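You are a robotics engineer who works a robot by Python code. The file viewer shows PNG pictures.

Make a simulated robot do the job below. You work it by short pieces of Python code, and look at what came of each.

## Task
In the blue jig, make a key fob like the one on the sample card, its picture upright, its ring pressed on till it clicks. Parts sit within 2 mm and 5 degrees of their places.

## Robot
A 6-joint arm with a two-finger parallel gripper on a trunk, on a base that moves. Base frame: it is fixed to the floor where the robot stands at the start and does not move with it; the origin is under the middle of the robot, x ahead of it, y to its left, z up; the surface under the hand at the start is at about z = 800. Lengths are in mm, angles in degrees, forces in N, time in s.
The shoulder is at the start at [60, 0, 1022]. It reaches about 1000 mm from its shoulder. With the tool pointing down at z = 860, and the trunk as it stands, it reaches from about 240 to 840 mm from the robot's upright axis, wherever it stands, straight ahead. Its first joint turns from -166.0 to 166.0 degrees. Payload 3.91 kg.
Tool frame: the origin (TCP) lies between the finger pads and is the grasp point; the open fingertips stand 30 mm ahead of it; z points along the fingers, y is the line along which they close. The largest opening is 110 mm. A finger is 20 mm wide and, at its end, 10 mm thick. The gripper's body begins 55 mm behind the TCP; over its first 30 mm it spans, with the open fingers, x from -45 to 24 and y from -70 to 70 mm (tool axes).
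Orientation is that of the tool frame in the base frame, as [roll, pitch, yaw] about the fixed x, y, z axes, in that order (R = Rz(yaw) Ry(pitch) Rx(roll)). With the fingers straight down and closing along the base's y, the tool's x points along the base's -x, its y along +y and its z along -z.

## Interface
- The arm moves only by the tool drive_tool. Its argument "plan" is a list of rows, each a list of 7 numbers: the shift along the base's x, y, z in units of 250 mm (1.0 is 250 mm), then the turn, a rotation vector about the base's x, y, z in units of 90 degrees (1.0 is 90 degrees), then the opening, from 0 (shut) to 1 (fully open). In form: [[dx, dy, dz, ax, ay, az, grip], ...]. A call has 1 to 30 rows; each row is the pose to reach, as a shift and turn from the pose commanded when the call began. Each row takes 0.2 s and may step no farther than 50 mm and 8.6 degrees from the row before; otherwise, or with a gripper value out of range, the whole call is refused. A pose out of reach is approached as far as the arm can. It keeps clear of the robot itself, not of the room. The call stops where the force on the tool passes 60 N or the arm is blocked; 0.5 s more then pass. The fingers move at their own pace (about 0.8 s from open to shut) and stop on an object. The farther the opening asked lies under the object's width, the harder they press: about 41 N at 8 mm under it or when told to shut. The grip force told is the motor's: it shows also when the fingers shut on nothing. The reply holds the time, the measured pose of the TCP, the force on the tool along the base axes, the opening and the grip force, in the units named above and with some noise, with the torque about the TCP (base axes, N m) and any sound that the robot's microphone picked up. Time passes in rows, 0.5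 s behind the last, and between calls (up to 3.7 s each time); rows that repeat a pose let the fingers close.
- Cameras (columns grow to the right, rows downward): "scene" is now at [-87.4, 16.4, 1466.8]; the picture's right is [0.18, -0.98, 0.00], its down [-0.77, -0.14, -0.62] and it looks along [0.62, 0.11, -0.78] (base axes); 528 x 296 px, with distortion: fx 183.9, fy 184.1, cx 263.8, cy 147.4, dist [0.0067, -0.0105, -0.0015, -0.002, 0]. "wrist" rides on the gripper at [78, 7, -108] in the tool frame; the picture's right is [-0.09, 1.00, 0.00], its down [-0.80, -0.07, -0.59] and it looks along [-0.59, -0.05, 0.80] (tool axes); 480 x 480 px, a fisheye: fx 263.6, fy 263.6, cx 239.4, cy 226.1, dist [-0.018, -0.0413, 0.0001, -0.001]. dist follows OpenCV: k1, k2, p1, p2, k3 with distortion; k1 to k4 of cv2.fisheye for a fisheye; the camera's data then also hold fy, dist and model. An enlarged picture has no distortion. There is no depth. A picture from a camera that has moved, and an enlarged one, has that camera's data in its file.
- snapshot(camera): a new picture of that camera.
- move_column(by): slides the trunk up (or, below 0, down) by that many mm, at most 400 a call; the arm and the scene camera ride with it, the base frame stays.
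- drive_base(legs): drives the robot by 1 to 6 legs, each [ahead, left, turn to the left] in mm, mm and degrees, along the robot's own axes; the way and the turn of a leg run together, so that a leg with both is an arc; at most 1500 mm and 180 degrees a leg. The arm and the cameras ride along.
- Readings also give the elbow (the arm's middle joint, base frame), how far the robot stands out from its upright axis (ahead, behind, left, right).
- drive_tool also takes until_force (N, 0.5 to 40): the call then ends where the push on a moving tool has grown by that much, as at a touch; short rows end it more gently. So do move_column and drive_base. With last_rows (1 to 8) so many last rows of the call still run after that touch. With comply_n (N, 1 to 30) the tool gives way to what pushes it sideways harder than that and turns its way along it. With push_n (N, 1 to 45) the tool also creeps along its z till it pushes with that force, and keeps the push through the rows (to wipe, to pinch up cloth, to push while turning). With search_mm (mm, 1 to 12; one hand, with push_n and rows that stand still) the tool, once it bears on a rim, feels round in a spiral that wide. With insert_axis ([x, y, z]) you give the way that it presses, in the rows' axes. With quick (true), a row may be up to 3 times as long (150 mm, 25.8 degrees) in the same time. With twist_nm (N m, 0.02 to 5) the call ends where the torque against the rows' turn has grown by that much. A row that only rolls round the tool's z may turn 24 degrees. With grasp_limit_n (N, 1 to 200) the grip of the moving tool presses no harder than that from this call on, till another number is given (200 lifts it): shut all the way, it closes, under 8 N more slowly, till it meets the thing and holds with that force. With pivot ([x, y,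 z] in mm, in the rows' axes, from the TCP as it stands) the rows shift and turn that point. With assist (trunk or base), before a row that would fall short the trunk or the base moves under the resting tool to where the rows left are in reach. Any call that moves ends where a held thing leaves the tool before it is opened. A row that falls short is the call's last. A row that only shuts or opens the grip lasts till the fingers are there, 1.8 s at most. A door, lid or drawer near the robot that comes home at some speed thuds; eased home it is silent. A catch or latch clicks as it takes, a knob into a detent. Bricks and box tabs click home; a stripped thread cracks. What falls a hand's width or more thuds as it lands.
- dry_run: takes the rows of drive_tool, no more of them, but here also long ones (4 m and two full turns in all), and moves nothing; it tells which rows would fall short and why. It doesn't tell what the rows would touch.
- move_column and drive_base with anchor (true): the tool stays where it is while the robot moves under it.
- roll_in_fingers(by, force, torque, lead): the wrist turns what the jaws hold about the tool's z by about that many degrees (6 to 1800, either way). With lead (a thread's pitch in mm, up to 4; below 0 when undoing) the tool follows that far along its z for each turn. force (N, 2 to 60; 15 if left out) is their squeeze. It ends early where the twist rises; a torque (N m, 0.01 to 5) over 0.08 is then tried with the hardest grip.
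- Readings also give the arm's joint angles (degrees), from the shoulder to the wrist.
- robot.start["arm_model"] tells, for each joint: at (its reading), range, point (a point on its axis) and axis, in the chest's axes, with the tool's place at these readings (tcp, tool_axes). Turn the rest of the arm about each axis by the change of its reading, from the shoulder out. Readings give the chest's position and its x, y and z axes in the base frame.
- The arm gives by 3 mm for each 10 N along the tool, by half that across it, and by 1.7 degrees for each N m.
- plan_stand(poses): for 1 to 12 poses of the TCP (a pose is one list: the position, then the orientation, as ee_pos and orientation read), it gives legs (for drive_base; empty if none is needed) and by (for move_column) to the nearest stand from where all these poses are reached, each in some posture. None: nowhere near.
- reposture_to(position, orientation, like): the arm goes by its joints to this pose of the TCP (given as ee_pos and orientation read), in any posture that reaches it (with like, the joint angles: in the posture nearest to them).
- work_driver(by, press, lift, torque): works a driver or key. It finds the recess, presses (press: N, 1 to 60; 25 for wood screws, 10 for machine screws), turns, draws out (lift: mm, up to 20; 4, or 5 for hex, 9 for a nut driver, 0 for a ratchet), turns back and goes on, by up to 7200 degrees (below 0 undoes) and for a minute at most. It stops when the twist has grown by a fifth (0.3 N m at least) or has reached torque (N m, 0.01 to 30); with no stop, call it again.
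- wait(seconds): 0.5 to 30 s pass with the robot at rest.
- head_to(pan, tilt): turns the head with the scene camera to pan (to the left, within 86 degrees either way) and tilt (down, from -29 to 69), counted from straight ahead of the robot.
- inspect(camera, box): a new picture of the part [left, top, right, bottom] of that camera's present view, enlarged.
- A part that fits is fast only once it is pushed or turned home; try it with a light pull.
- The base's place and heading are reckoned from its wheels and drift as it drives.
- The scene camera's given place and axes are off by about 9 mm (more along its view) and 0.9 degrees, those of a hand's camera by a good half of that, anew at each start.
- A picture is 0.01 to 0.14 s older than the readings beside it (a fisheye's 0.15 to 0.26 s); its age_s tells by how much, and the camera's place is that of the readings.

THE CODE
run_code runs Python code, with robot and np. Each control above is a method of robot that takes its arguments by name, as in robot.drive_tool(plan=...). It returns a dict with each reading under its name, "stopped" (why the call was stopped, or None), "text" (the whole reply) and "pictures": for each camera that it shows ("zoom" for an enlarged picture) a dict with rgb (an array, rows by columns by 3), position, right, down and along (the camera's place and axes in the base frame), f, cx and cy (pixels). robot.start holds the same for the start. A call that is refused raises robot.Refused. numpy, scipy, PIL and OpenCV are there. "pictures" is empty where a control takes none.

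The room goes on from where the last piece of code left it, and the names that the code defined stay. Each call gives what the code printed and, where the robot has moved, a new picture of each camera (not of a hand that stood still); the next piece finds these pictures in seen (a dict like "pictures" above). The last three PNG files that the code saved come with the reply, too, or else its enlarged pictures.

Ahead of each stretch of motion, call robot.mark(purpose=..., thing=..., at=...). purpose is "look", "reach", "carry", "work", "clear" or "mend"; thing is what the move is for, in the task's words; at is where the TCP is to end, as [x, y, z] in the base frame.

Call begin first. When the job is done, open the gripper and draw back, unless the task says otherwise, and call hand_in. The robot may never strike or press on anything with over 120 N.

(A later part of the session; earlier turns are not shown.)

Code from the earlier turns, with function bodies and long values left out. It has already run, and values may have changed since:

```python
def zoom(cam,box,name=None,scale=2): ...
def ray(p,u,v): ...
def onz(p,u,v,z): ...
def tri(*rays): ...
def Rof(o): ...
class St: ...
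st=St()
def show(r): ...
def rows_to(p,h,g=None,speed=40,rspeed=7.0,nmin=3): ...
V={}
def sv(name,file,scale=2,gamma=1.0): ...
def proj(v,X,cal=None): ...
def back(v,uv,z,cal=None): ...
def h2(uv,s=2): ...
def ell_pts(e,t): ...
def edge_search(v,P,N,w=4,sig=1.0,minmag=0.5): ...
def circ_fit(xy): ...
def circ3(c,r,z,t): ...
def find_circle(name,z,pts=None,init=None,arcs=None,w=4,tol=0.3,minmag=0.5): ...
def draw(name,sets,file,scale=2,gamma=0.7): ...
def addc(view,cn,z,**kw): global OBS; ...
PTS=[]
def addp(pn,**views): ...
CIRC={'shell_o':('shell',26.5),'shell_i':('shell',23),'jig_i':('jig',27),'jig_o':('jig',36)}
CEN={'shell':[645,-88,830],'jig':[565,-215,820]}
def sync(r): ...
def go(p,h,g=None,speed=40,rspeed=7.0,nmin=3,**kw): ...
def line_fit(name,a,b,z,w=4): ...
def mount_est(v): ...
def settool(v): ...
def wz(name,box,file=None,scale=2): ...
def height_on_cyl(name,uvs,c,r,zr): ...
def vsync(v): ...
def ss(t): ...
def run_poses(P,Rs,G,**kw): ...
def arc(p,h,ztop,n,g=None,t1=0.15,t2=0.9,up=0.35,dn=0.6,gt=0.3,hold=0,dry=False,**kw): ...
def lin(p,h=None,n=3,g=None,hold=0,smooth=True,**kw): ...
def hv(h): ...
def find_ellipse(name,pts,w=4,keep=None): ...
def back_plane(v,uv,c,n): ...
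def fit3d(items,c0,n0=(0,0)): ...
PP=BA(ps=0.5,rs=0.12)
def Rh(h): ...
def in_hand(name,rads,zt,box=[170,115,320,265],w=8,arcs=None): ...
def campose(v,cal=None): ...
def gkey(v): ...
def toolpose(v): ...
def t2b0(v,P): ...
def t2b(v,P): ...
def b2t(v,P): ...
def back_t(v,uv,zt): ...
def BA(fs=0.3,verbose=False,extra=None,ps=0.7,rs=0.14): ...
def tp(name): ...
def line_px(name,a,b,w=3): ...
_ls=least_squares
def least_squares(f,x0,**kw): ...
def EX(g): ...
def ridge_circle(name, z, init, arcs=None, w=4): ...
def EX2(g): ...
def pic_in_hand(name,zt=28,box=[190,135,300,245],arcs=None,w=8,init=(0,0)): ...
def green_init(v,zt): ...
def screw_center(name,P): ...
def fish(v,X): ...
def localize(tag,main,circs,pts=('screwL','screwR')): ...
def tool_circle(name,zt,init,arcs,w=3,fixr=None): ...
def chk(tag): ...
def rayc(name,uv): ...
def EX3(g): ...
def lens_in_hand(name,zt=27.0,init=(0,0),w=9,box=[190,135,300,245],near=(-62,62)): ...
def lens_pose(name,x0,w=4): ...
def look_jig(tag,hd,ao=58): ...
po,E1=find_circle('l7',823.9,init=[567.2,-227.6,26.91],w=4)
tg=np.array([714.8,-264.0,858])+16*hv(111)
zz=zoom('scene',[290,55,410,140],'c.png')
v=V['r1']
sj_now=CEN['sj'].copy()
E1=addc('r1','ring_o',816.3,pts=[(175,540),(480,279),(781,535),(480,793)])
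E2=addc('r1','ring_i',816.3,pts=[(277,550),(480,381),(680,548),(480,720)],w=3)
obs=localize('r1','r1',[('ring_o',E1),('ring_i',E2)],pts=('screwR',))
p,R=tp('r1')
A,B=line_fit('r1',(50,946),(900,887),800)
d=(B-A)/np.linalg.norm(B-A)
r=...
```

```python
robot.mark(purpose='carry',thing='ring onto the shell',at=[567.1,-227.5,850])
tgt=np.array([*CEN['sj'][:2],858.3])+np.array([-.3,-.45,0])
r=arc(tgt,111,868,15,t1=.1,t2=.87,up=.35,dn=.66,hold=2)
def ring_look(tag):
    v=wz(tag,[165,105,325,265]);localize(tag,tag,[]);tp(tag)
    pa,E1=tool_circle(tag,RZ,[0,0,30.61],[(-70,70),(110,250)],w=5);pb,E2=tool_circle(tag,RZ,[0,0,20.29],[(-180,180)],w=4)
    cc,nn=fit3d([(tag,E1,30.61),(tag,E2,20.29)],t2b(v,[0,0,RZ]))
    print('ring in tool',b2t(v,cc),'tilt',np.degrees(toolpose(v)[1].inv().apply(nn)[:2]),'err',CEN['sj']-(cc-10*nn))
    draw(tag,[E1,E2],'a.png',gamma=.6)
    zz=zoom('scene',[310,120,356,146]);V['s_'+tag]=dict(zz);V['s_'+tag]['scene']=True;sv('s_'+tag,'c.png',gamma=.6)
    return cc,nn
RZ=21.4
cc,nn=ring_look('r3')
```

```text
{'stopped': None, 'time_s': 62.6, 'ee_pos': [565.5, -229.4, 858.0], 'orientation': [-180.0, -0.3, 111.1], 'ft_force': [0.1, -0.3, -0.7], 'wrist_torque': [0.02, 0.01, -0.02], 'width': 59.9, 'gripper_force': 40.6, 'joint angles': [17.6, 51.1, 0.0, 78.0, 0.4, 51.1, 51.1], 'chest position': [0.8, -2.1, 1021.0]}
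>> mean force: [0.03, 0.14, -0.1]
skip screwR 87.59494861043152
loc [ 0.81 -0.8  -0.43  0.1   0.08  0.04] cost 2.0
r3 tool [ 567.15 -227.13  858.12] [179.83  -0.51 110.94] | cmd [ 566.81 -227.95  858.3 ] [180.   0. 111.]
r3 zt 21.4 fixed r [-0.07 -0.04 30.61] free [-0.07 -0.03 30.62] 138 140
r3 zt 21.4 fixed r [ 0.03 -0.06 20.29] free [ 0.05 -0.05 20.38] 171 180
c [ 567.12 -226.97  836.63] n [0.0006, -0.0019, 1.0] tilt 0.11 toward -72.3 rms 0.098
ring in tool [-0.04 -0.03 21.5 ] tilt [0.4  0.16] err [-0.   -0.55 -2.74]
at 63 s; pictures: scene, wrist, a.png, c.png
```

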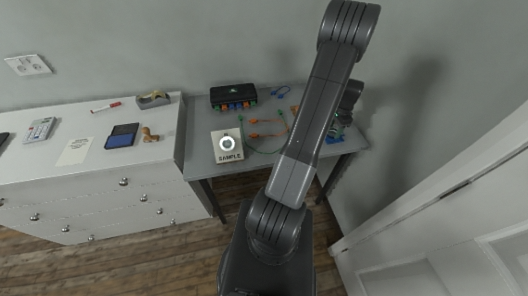

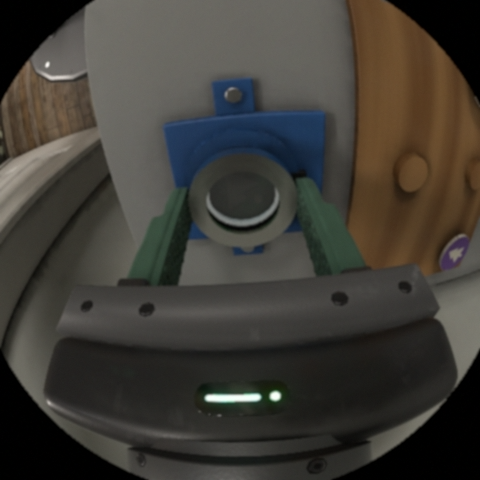

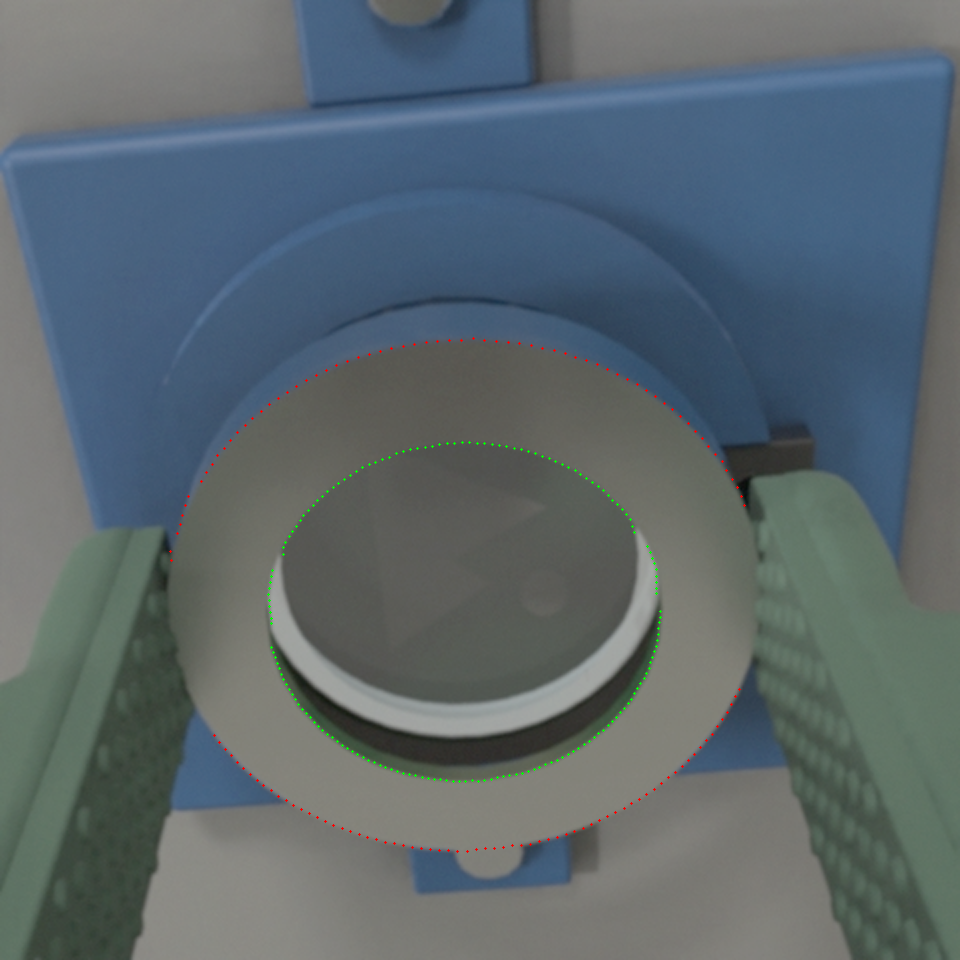

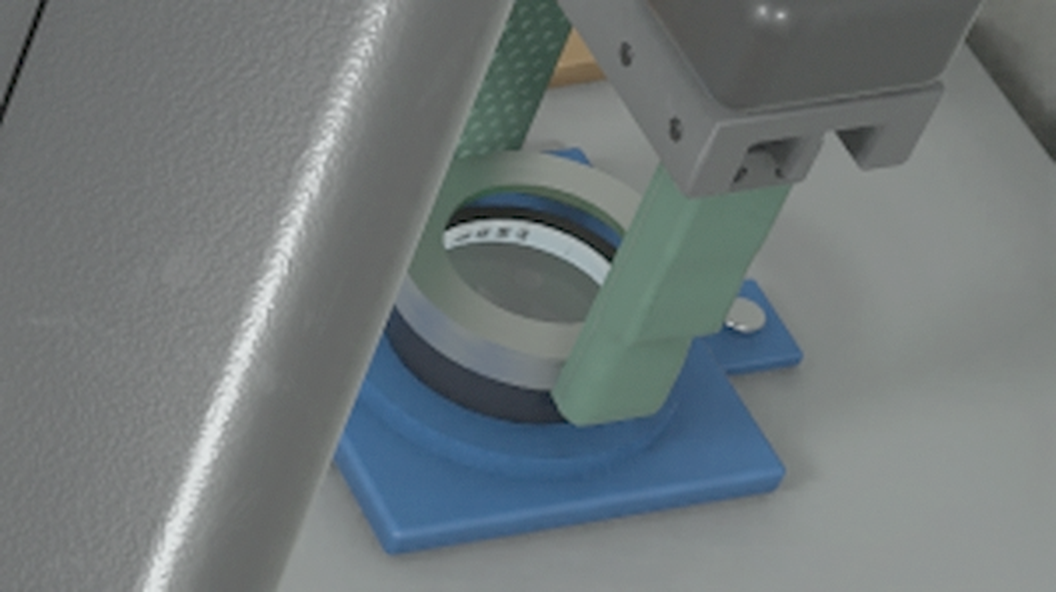

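```python
pl,E=find_circle('l7',823.3,init=[567.4,-227.4,22.95],arcs=[(-130,20)],w=4)
xy=back(V['l7'],E,823.3)[:,:2];cl=_ls(lambda c:np.linalg.norm(xy-c,axis=1)-22.95,pl[:2],loss='cauchy',f_scale=.1).x;print(cl,CEN['sj'])
CEN['lj']=np.array([*cl,823.3]);CIRC['lj']=('lj',22.95)
ps_,E=find_circle('l7screwR',PP['screwR'][2],init=[*PP['screwR'][:2],4.8],arcs=[(-150,20)],w=4)
CEN['sr']=np.array([*ps_[:2],PP['screwR'][2]]);CIRC['sr']=('sr',ps_[2])
def ring_err(tag):
    p,E=find_circle(tag,823.3,init=[*cl,22.95],arcs=[(-120,-18)],w=4)
    p,E2=find_circle(tag,CEN['sr'][2],init=ps_,arcs=[(-140,5)],w=4)
    localize(tag,tag,[('lj',E),('sr',E2)],pts=('screwL',));tp(tag);draw(tag,[E,E2],'a.png')
    print('err',CEN['sj']-t2b(V[tag],[-.1,-.05,31.5]))
ring_err('r3')
```

```text
l7 z 823.3 circle [ 567.34 -227.35   22.91] n 50 / 50 rms 0.023
[ 567.31 -227.31] [ 567.11 -227.5   823.89]
l7screwR z 805.3750651637374 circle [ 587.72 -281.05    4.77] n 57 / 57 rms 0.041
r3 z 823.3 circle [ 566.99 -227.8    23.09] n 34 / 34 rms 0.022
r3 z 805.3750651637374 circle [ 587.49 -281.42    4.8 ] n 49 / 49 rms 0.014
loc [ 0.85 -1.5   0.02 -0.02  0.16 -0.07] cost 6.9
r3 tool [ 567.34 -226.98  857.51] [179.84  -0.39 111.08] | cmd [ 566.81 -227.95  858.3 ] [180.   0. 111.]
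err [-0.22 -0.64 -2.12]
at 63 s; pictures: a.png
```

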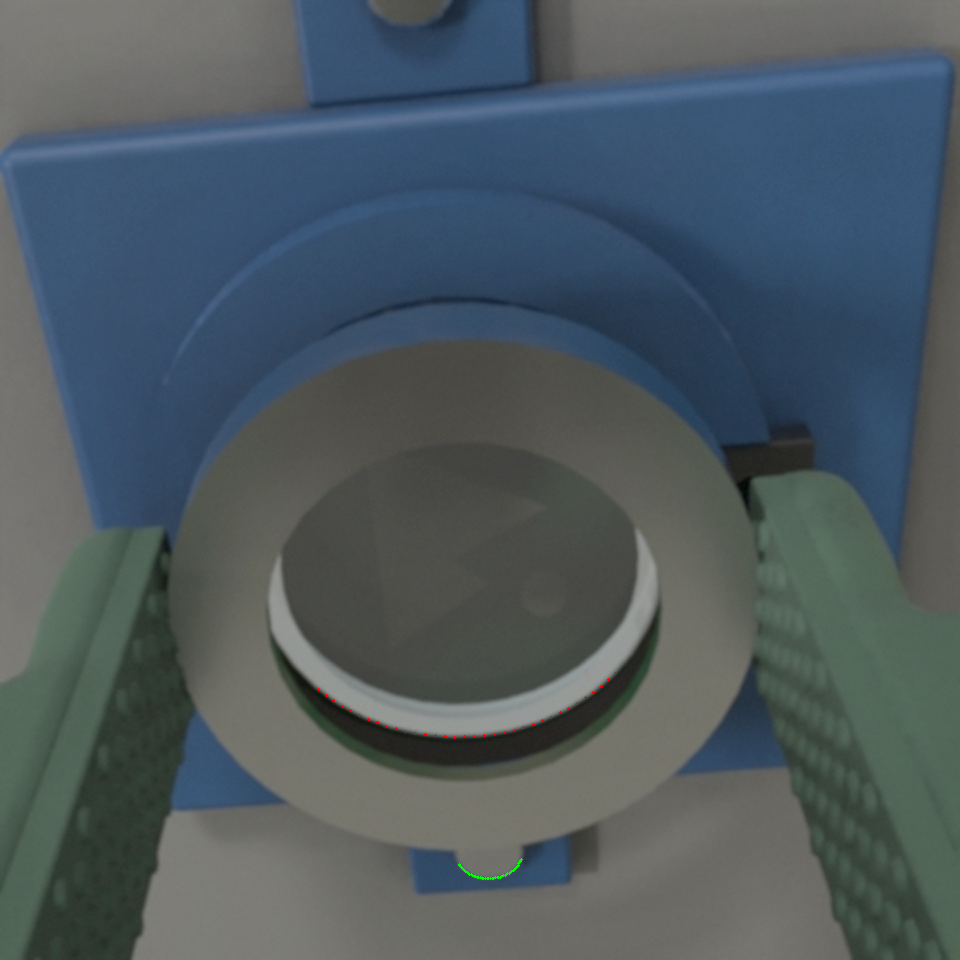

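```python
p0=st.p.copy()
P=[p0+np.array([-.3,-.35,-dz]) for dz in (0.8,2,3.3,4.6,6,7.5,9,10.3,11.5)]
cxy=P[-1][:2].copy()
r=run_poses(P,[Rh(111)]*len(P),[0]*len(P),until_force=5)
cc,nn=ring_look('r4')
```

```text
{'stopped': "stopped in row 9: the force on the tool changed by as much as was asked; the commanded pose now lies on the row's line, as far along as the tool got", 'time_s': 65.3, 'ee_pos': [566.4, -229.4, 847.6], 'orientation': [179.9, -0.3, 111.1], 'ft_force': [0.3, 0.3, 0.1], 'wrist_torque': [0.03, -0.04, 0.01], 'width': 59.9, 'gripper_force': 41.2, 'joint angles': [17.7, 52.0, 0.0, 78.2, 0.4, 49.9, 51.0], 'chest position': [0.8, -2.0, 1020.9]}
>> heard: snap
>> stopped in row 9: the force on the tool changed by as much as was asked; the commanded pose now lies on the row's line, as far along as the tool got
loc [ 0.4  -0.4   0.68  0.07  0.01  0.05] cost 1.1
r4 tool [ 566.48 -228.38  847.63] [179.9   -0.47 110.98] | cmd [ 566.4 -229.4  847.6] [179.9  -0.3 111.1]
r4 zt 21.4 fixed r [-0.08 -0.04 30.61] free [-0.09 -0.05 30.66] 139 140
r4 zt 21.4 fixed r [ 0.06  0.08 20.29] free [ 0.05 -0.04 20.39] 159 180
c [ 566.51 -228.26  826.08] n [0.0035, 0.0019, 1.0] tilt 0.23 toward 28.0 rms 0.115
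ring in tool [-0.07  0.04 21.54] tilt [0.49 0.32] err [0.63 0.78 7.81]
at 65 s; pictures: scene, wrist, a.png, c.png
```

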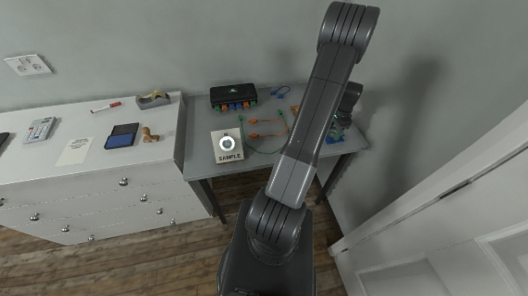

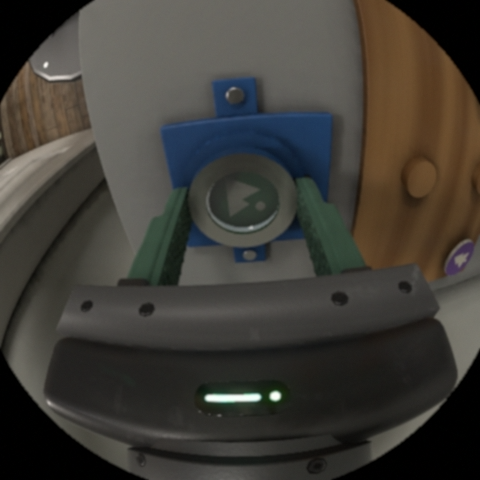

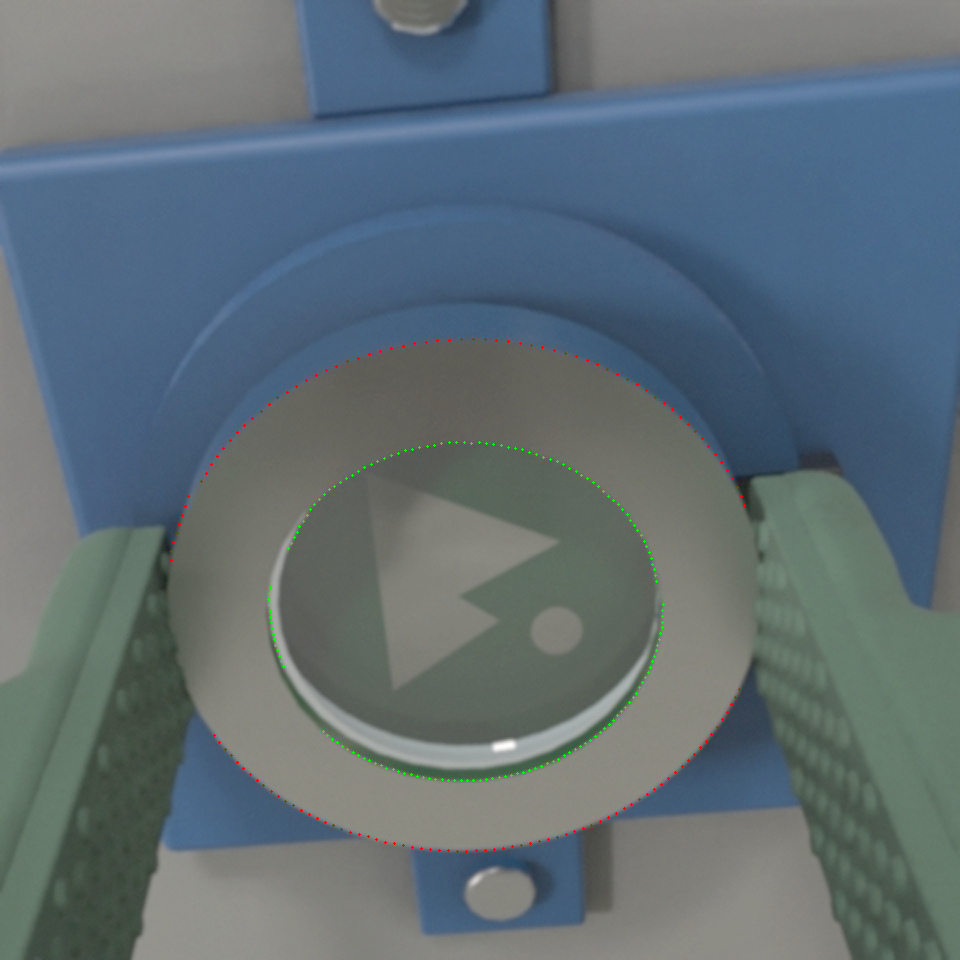

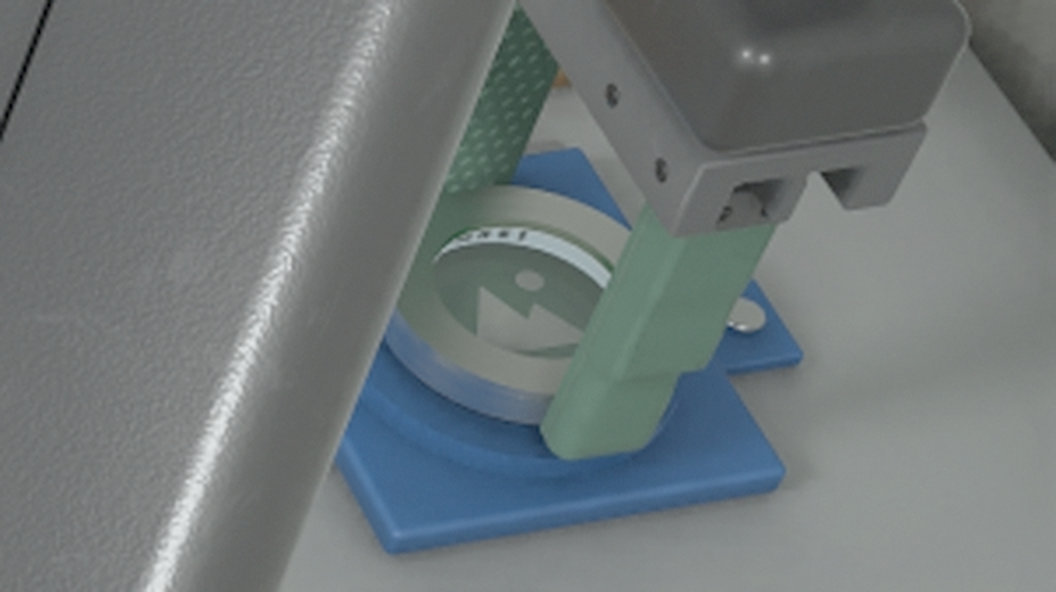

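```python
st.p=np.array([cxy[0],cxy[1],847.8]);st.R=Rh(111)
robot.mark(purpose='work',thing='ring: light pull to check that it holds, then press home',at=[566.5,-228.3,847.6])
r=lin(st.p+np.array([0,0,3.0]),n=2)
cc,nn=ring_look('r5')
```

```text
{'stopped': None, 'time_s': 65.9, 'ee_pos': [566.6, -230.2, 849.7], 'orientation': [-180.0, -0.3, 111.1], 'ft_force': [0.1, 0.2, -0.5], 'wrist_torque': [-0.01, -0.03, -0.02], 'width': 59.9, 'gripper_force': 41.0, 'joint angles': [17.7, 51.9, 0.0, 78.0, 0.4, 50.2, 51.0], 'chest position': [0.8, -2.0, 1021.0]}
loc [-0.35  0.21  0.49 -0.01 -0.03 -0.02] cost 0.5
r5 tool [ 567.   -229.13  849.06] [-179.98   -0.46  111.  ] | cmd [ 566.51 -228.3   850.8 ] [180.   0. 111.]
r5 zt 21.4 fixed r [-0.07 -0.04 30.61] free [-0.08 -0.05 30.65] 139 140
r5 zt 21.4 fixed r [ 0.05  0.08 20.29] free [ 0.04 -0.03 20.39] 160 180
c [ 566.99 -229.02  827.52] n [0.0055, 0.002, 1.0] tilt 0.33 toward 20.0 rms 0.118
ring in tool [-0.07  0.04 21.54] tilt [0.46 0.32] err [0.18 1.54 6.37]
at 66 s; pictures: scene, wrist, a.png, c.png
```

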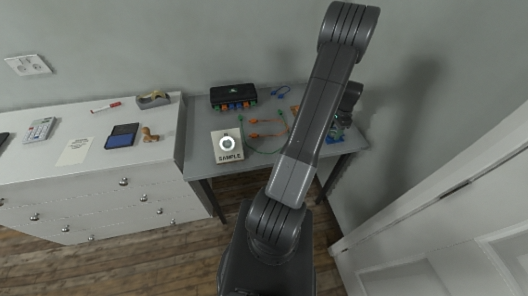

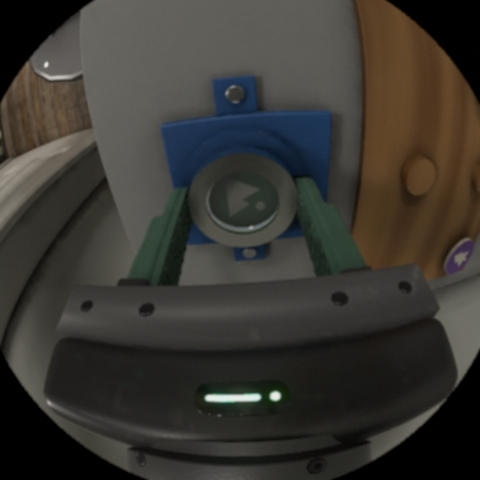

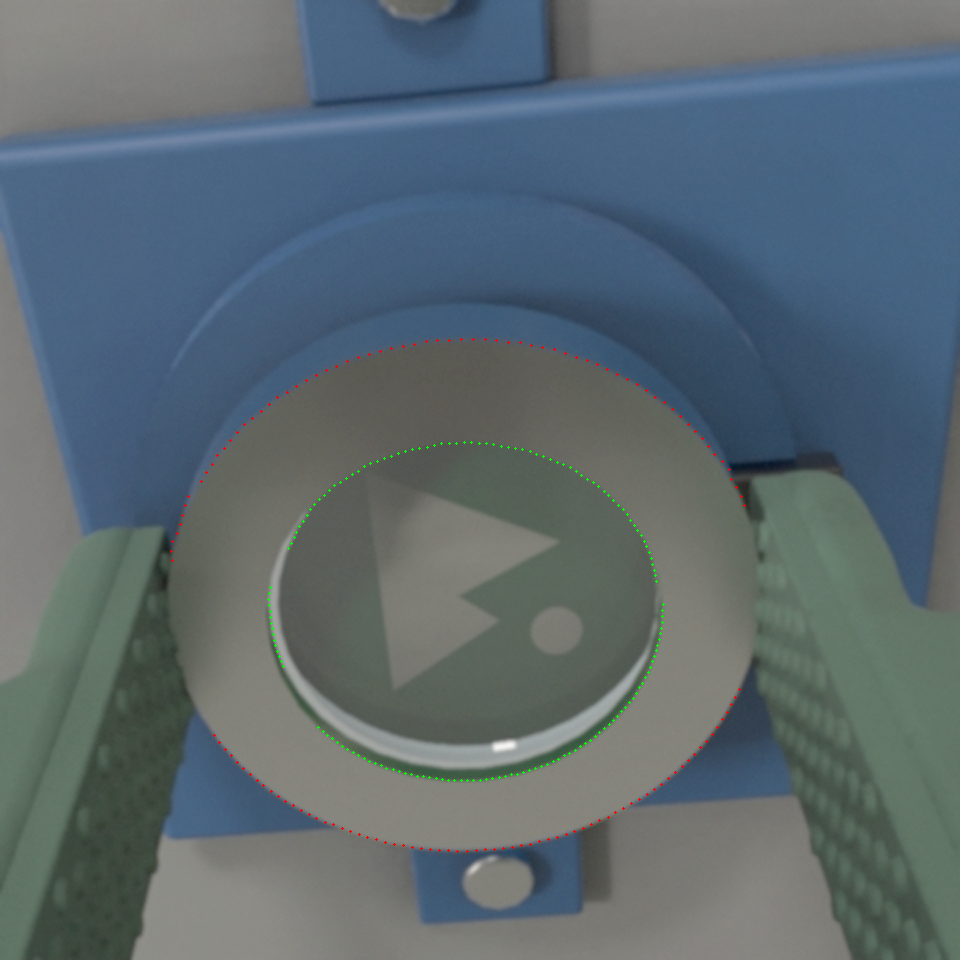

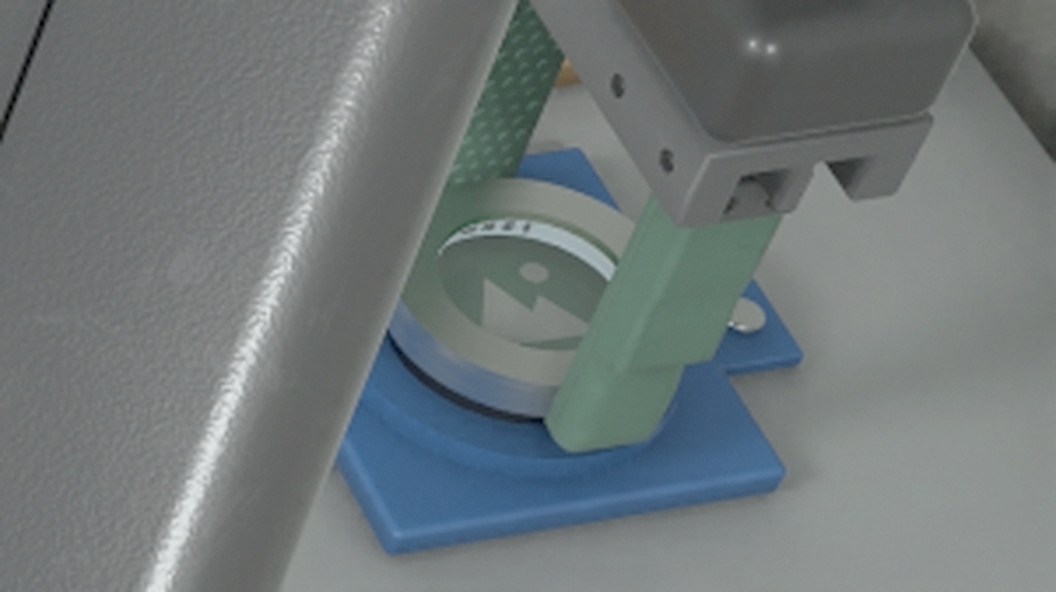

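```python
p0=st.p.copy()
P=[p0+np.array([.15,.75,-dz]) for dz in (0.3,1.2,2.4,3.6,4.8,6,7.2)]
r=run_poses(P,[Rh(111)]*len(P),[0]*len(P),until_force=14)
cxy=P[-1][:2].copy();stopped=r['stopped']
cc,nn=ring_look('r6');print('off jig centre',cc-CEN['jig'])
```

```text
{'stopped': None, 'time_s': 67.5, 'ee_pos': [566.6, -227.7, 848.2], 'orientation': [179.8, -0.3, 111.0], 'ft_force': [-1.2, -1.2, 9.2], 'wrist_torque': [0.02, -0.08, -0.06], 'width': 59.9, 'gripper_force': 41.0, 'joint angles': [17.6, 52.2, 0.0, 78.1, 0.4, 49.7, 51.1], 'chest position': [0.3, -0.2, 1021.6]}
loc [ 0.46  0.4   0.14 -0.05  0.05  0.01] cost 0.5
r6 tool [ 567.31 -227.13  847.39] [179.77  -0.27 111.  ] | cmd [ 566.66 -227.55  843.6 ] [180.   0. 111.]
r6 zt 21.4 fixed r [-0.09 -0.05 30.61] free [-0.09 -0.05 30.66] 139 140
r6 zt 21.4 fixed r [ 0.06  0.07 20.29] free [ 0.04 -0.04 20.39] 159 180
c [ 567.41 -227.05  825.87] n [0.0008, 0.0039, 1.0] tilt 0.23 toward 77.8 rms 0.110
ring in tool [-0.07  0.03 21.52] tilt [0.46 0.35] err [-0.29 -0.41  8.02]
off jig centre [ 0.45  0.54 12.81]
at 68 s; pictures: scene, wrist, a.png, c.png
```

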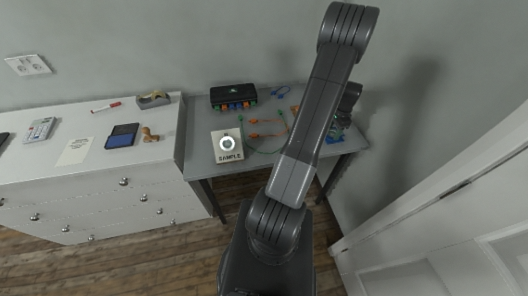

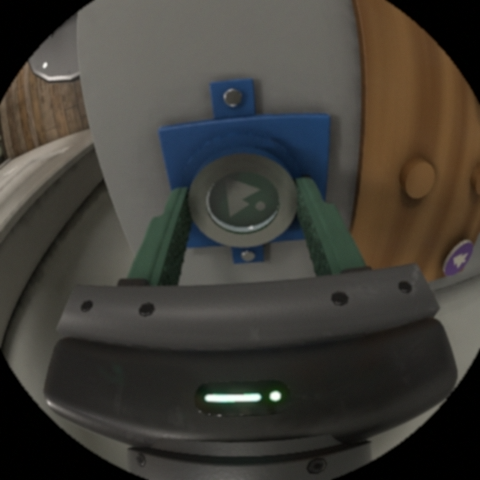

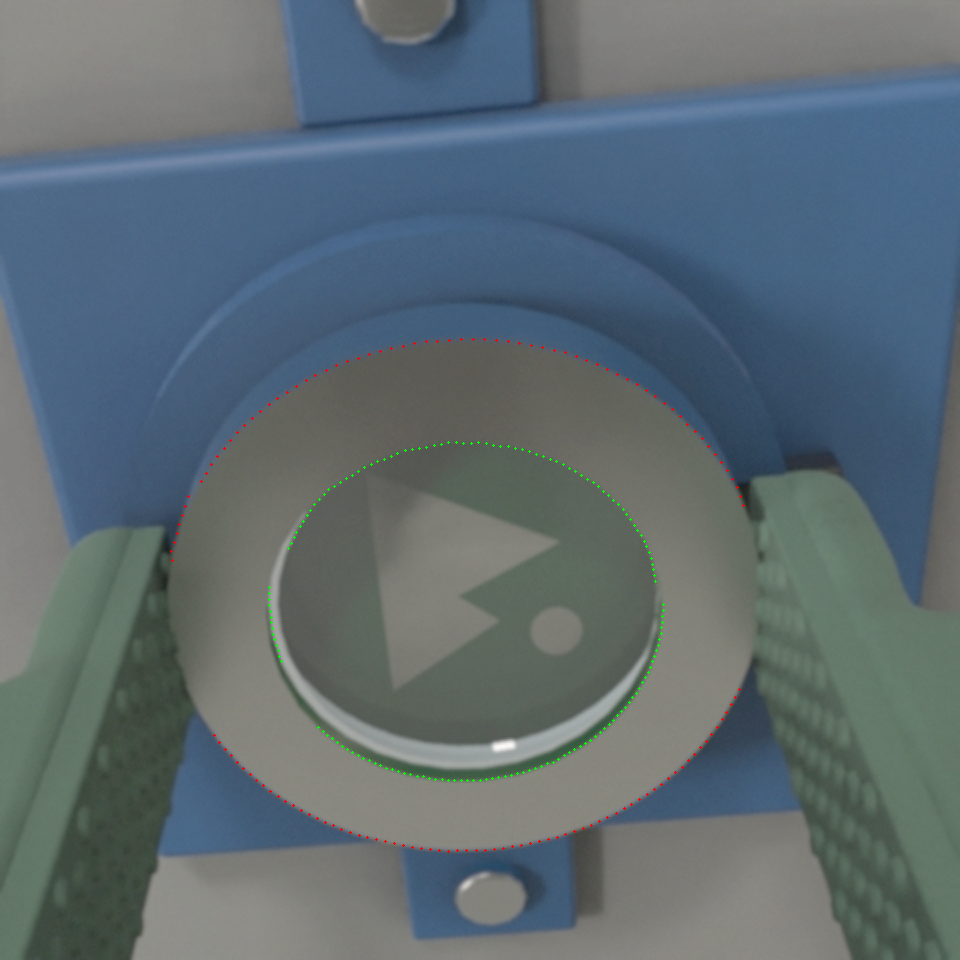

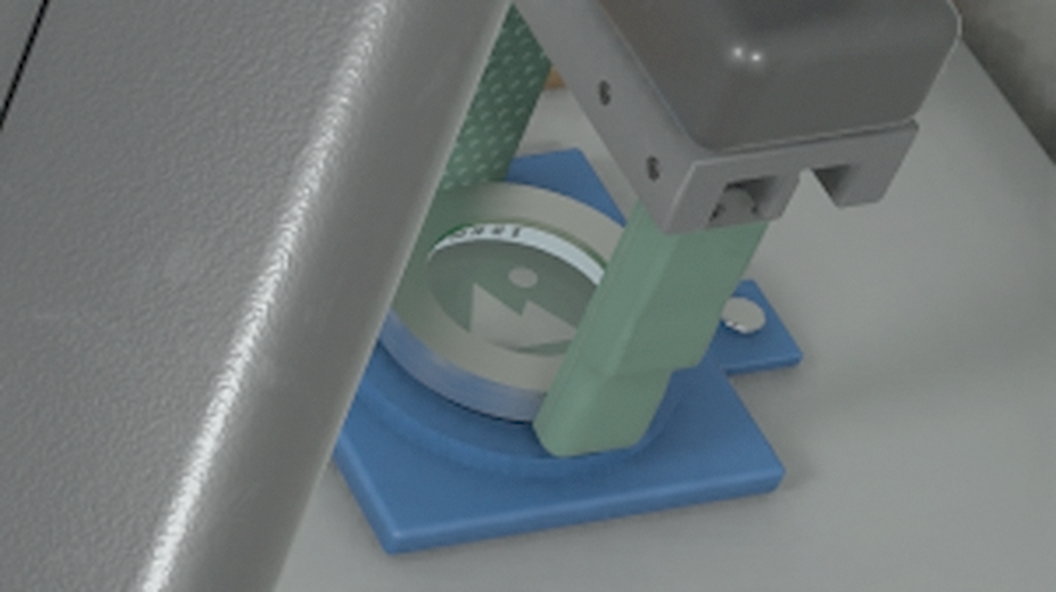

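```python
robot.mark(purpose='clear',thing='finished key fob in the blue jig',at=[555,-200,950])
p1=np.array([566.66,-227.55,846.8]);p2=np.array([555,-200,950.])
P=[p1,p1];G=[0,84/110]
for i in range(1,8):
    t=i/7;q=p1+(p2-p1)*ss((t-.3)/.7);q[2]=p1[2]+(p2[2]-p1[2])*ss(t);P.append(q);G.append(1.0)
r=run_poses(P,[Rh(111)]*len(P),G)
```

```text
{'stopped': None, 'time_s': 70.1, 'ee_pos': [554.6, -198.6, 950.3], 'orientation': [179.9, -0.4, 111.1], 'ft_force': [-0.3, -0.6, 0.6], 'wrist_torque': [0.01, 0.02, -0.03], 'width': 110.1, 'gripper_force': 0.0, 'joint angles': [15.1, 40.7, 0.0, 79.3, 0.4, 60.0, 53.7], 'chest position': [0.7, -0.2, 1021.5]}
at 70 s; pictures: scene, wrist
```

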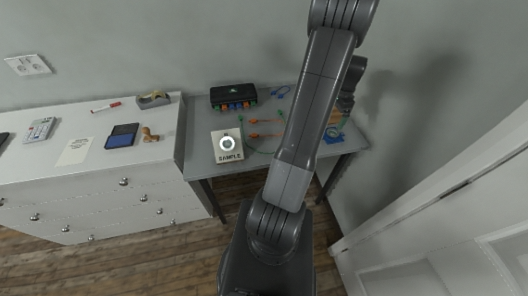

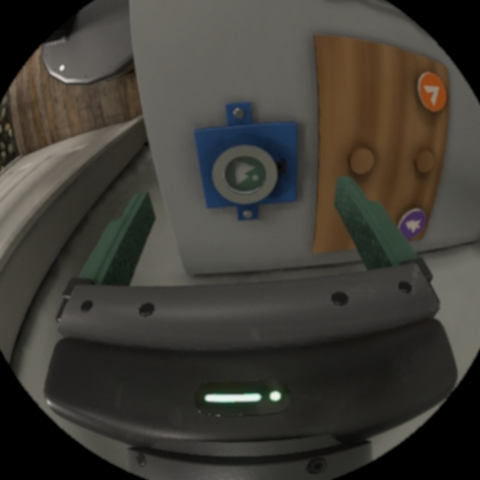

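```python
v=wz('f0',[160,100,320,260]);u=np.round(fish(v,[570,-226,820])[0]).astype(int).tolist()
v=wz('f1',[u[0]-55,u[1]-55,u[0]+55,u[1]+55]);localize('f1','f1',[])
p,E1=find_circle('f1',826,init=[567.4,-227.1,30.61],w=5);p2_,E2=find_circle('f1',826,init=[p[0],p[1],20.29],w=3)
cc,nn=fit3d([('f1',E1,30.61)],[*p[:2],826]);print('off jig centre',p[:2]-CEN['jig'][:2])
a,b=proj(v,[[p[0]-4.4,p[1]-14.2,817],[p[0]-12.7,p[1]+7.9,817]])*2+.5;line_fit('f1',a,b,817,w=6)
sv('f1','a.png',gamma=.7)
zz=zoom('scene',[310,120,356,146],'b.png');zz=zoom('scene',[195,75,375,176],'c.png')
```

```text
loc [-0.12 -0.12  1.38  0.07 -0.03 -0.02] cost 3.2
f1 z 826 circle [ 567.48 -227.08   30.74] n 120 / 120 rms 0.034
f1 z 826 circle [ 567.38 -226.46   19.88] n 99 / 120 rms 0.119
c [ 567.34 -226.66  826.94] n [0.0019, 0.0007, 1.0] tilt 0.12 toward 20.6 rms 0.032
off jig centre [0.51 0.52]
f1 line [ 563.05 -241.29  817.  ] [ 554.69 -219.21  817.  ] heading 110.74 n 40
at 70 s; pictures: a.png, b.png, c.png
```

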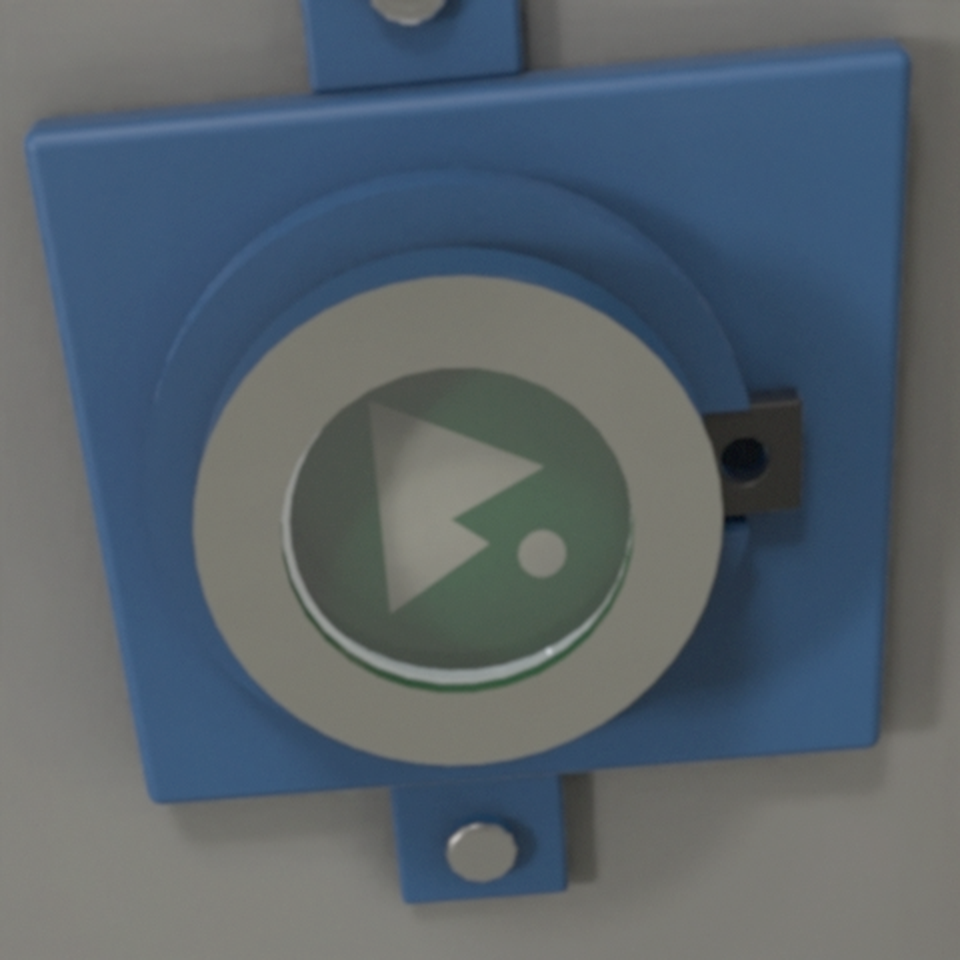

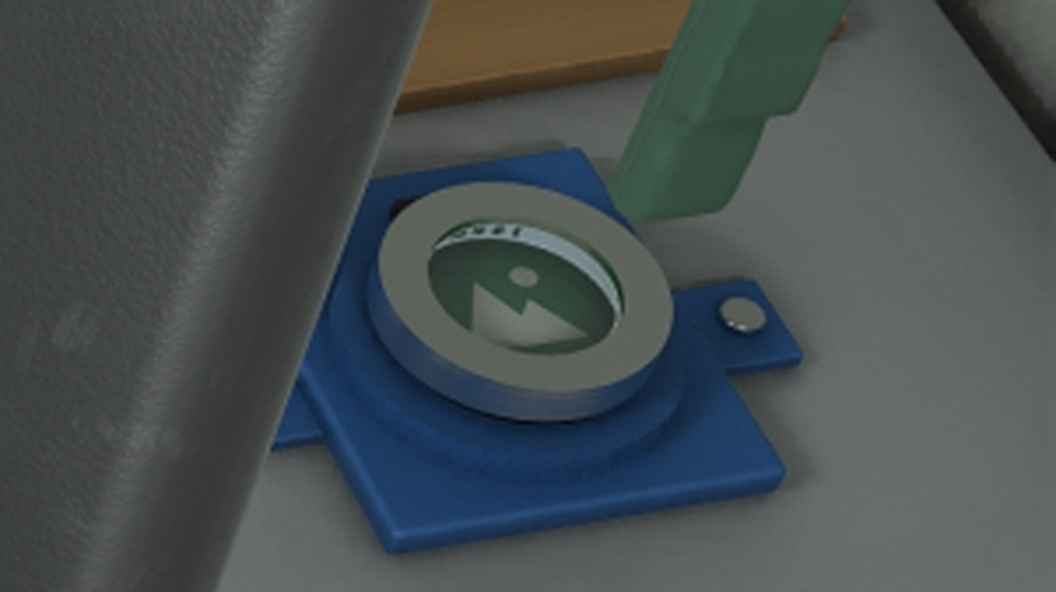

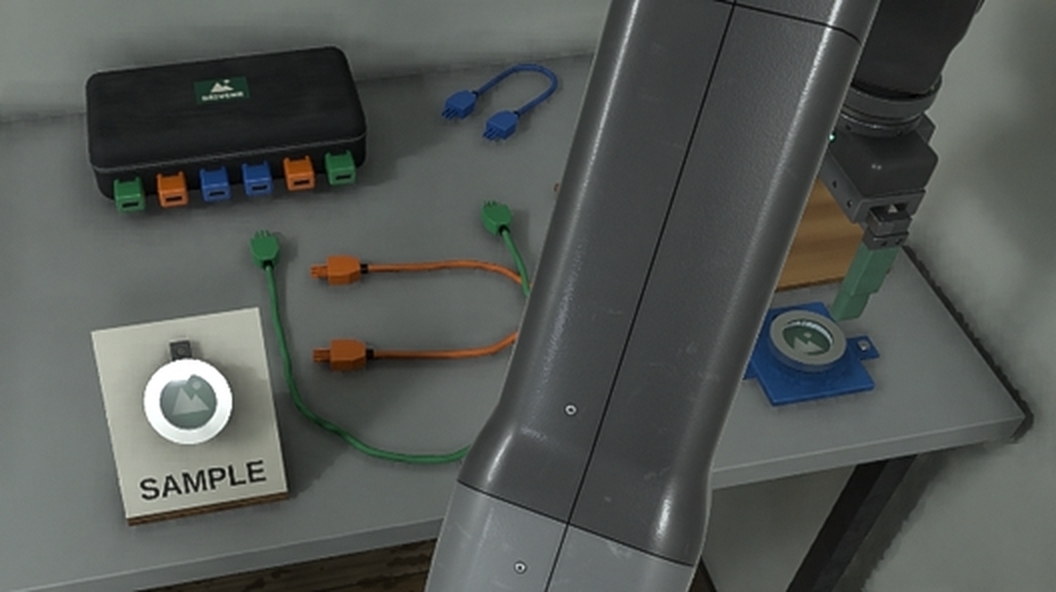

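Request:
hand_in()

```text
Handed in.
```

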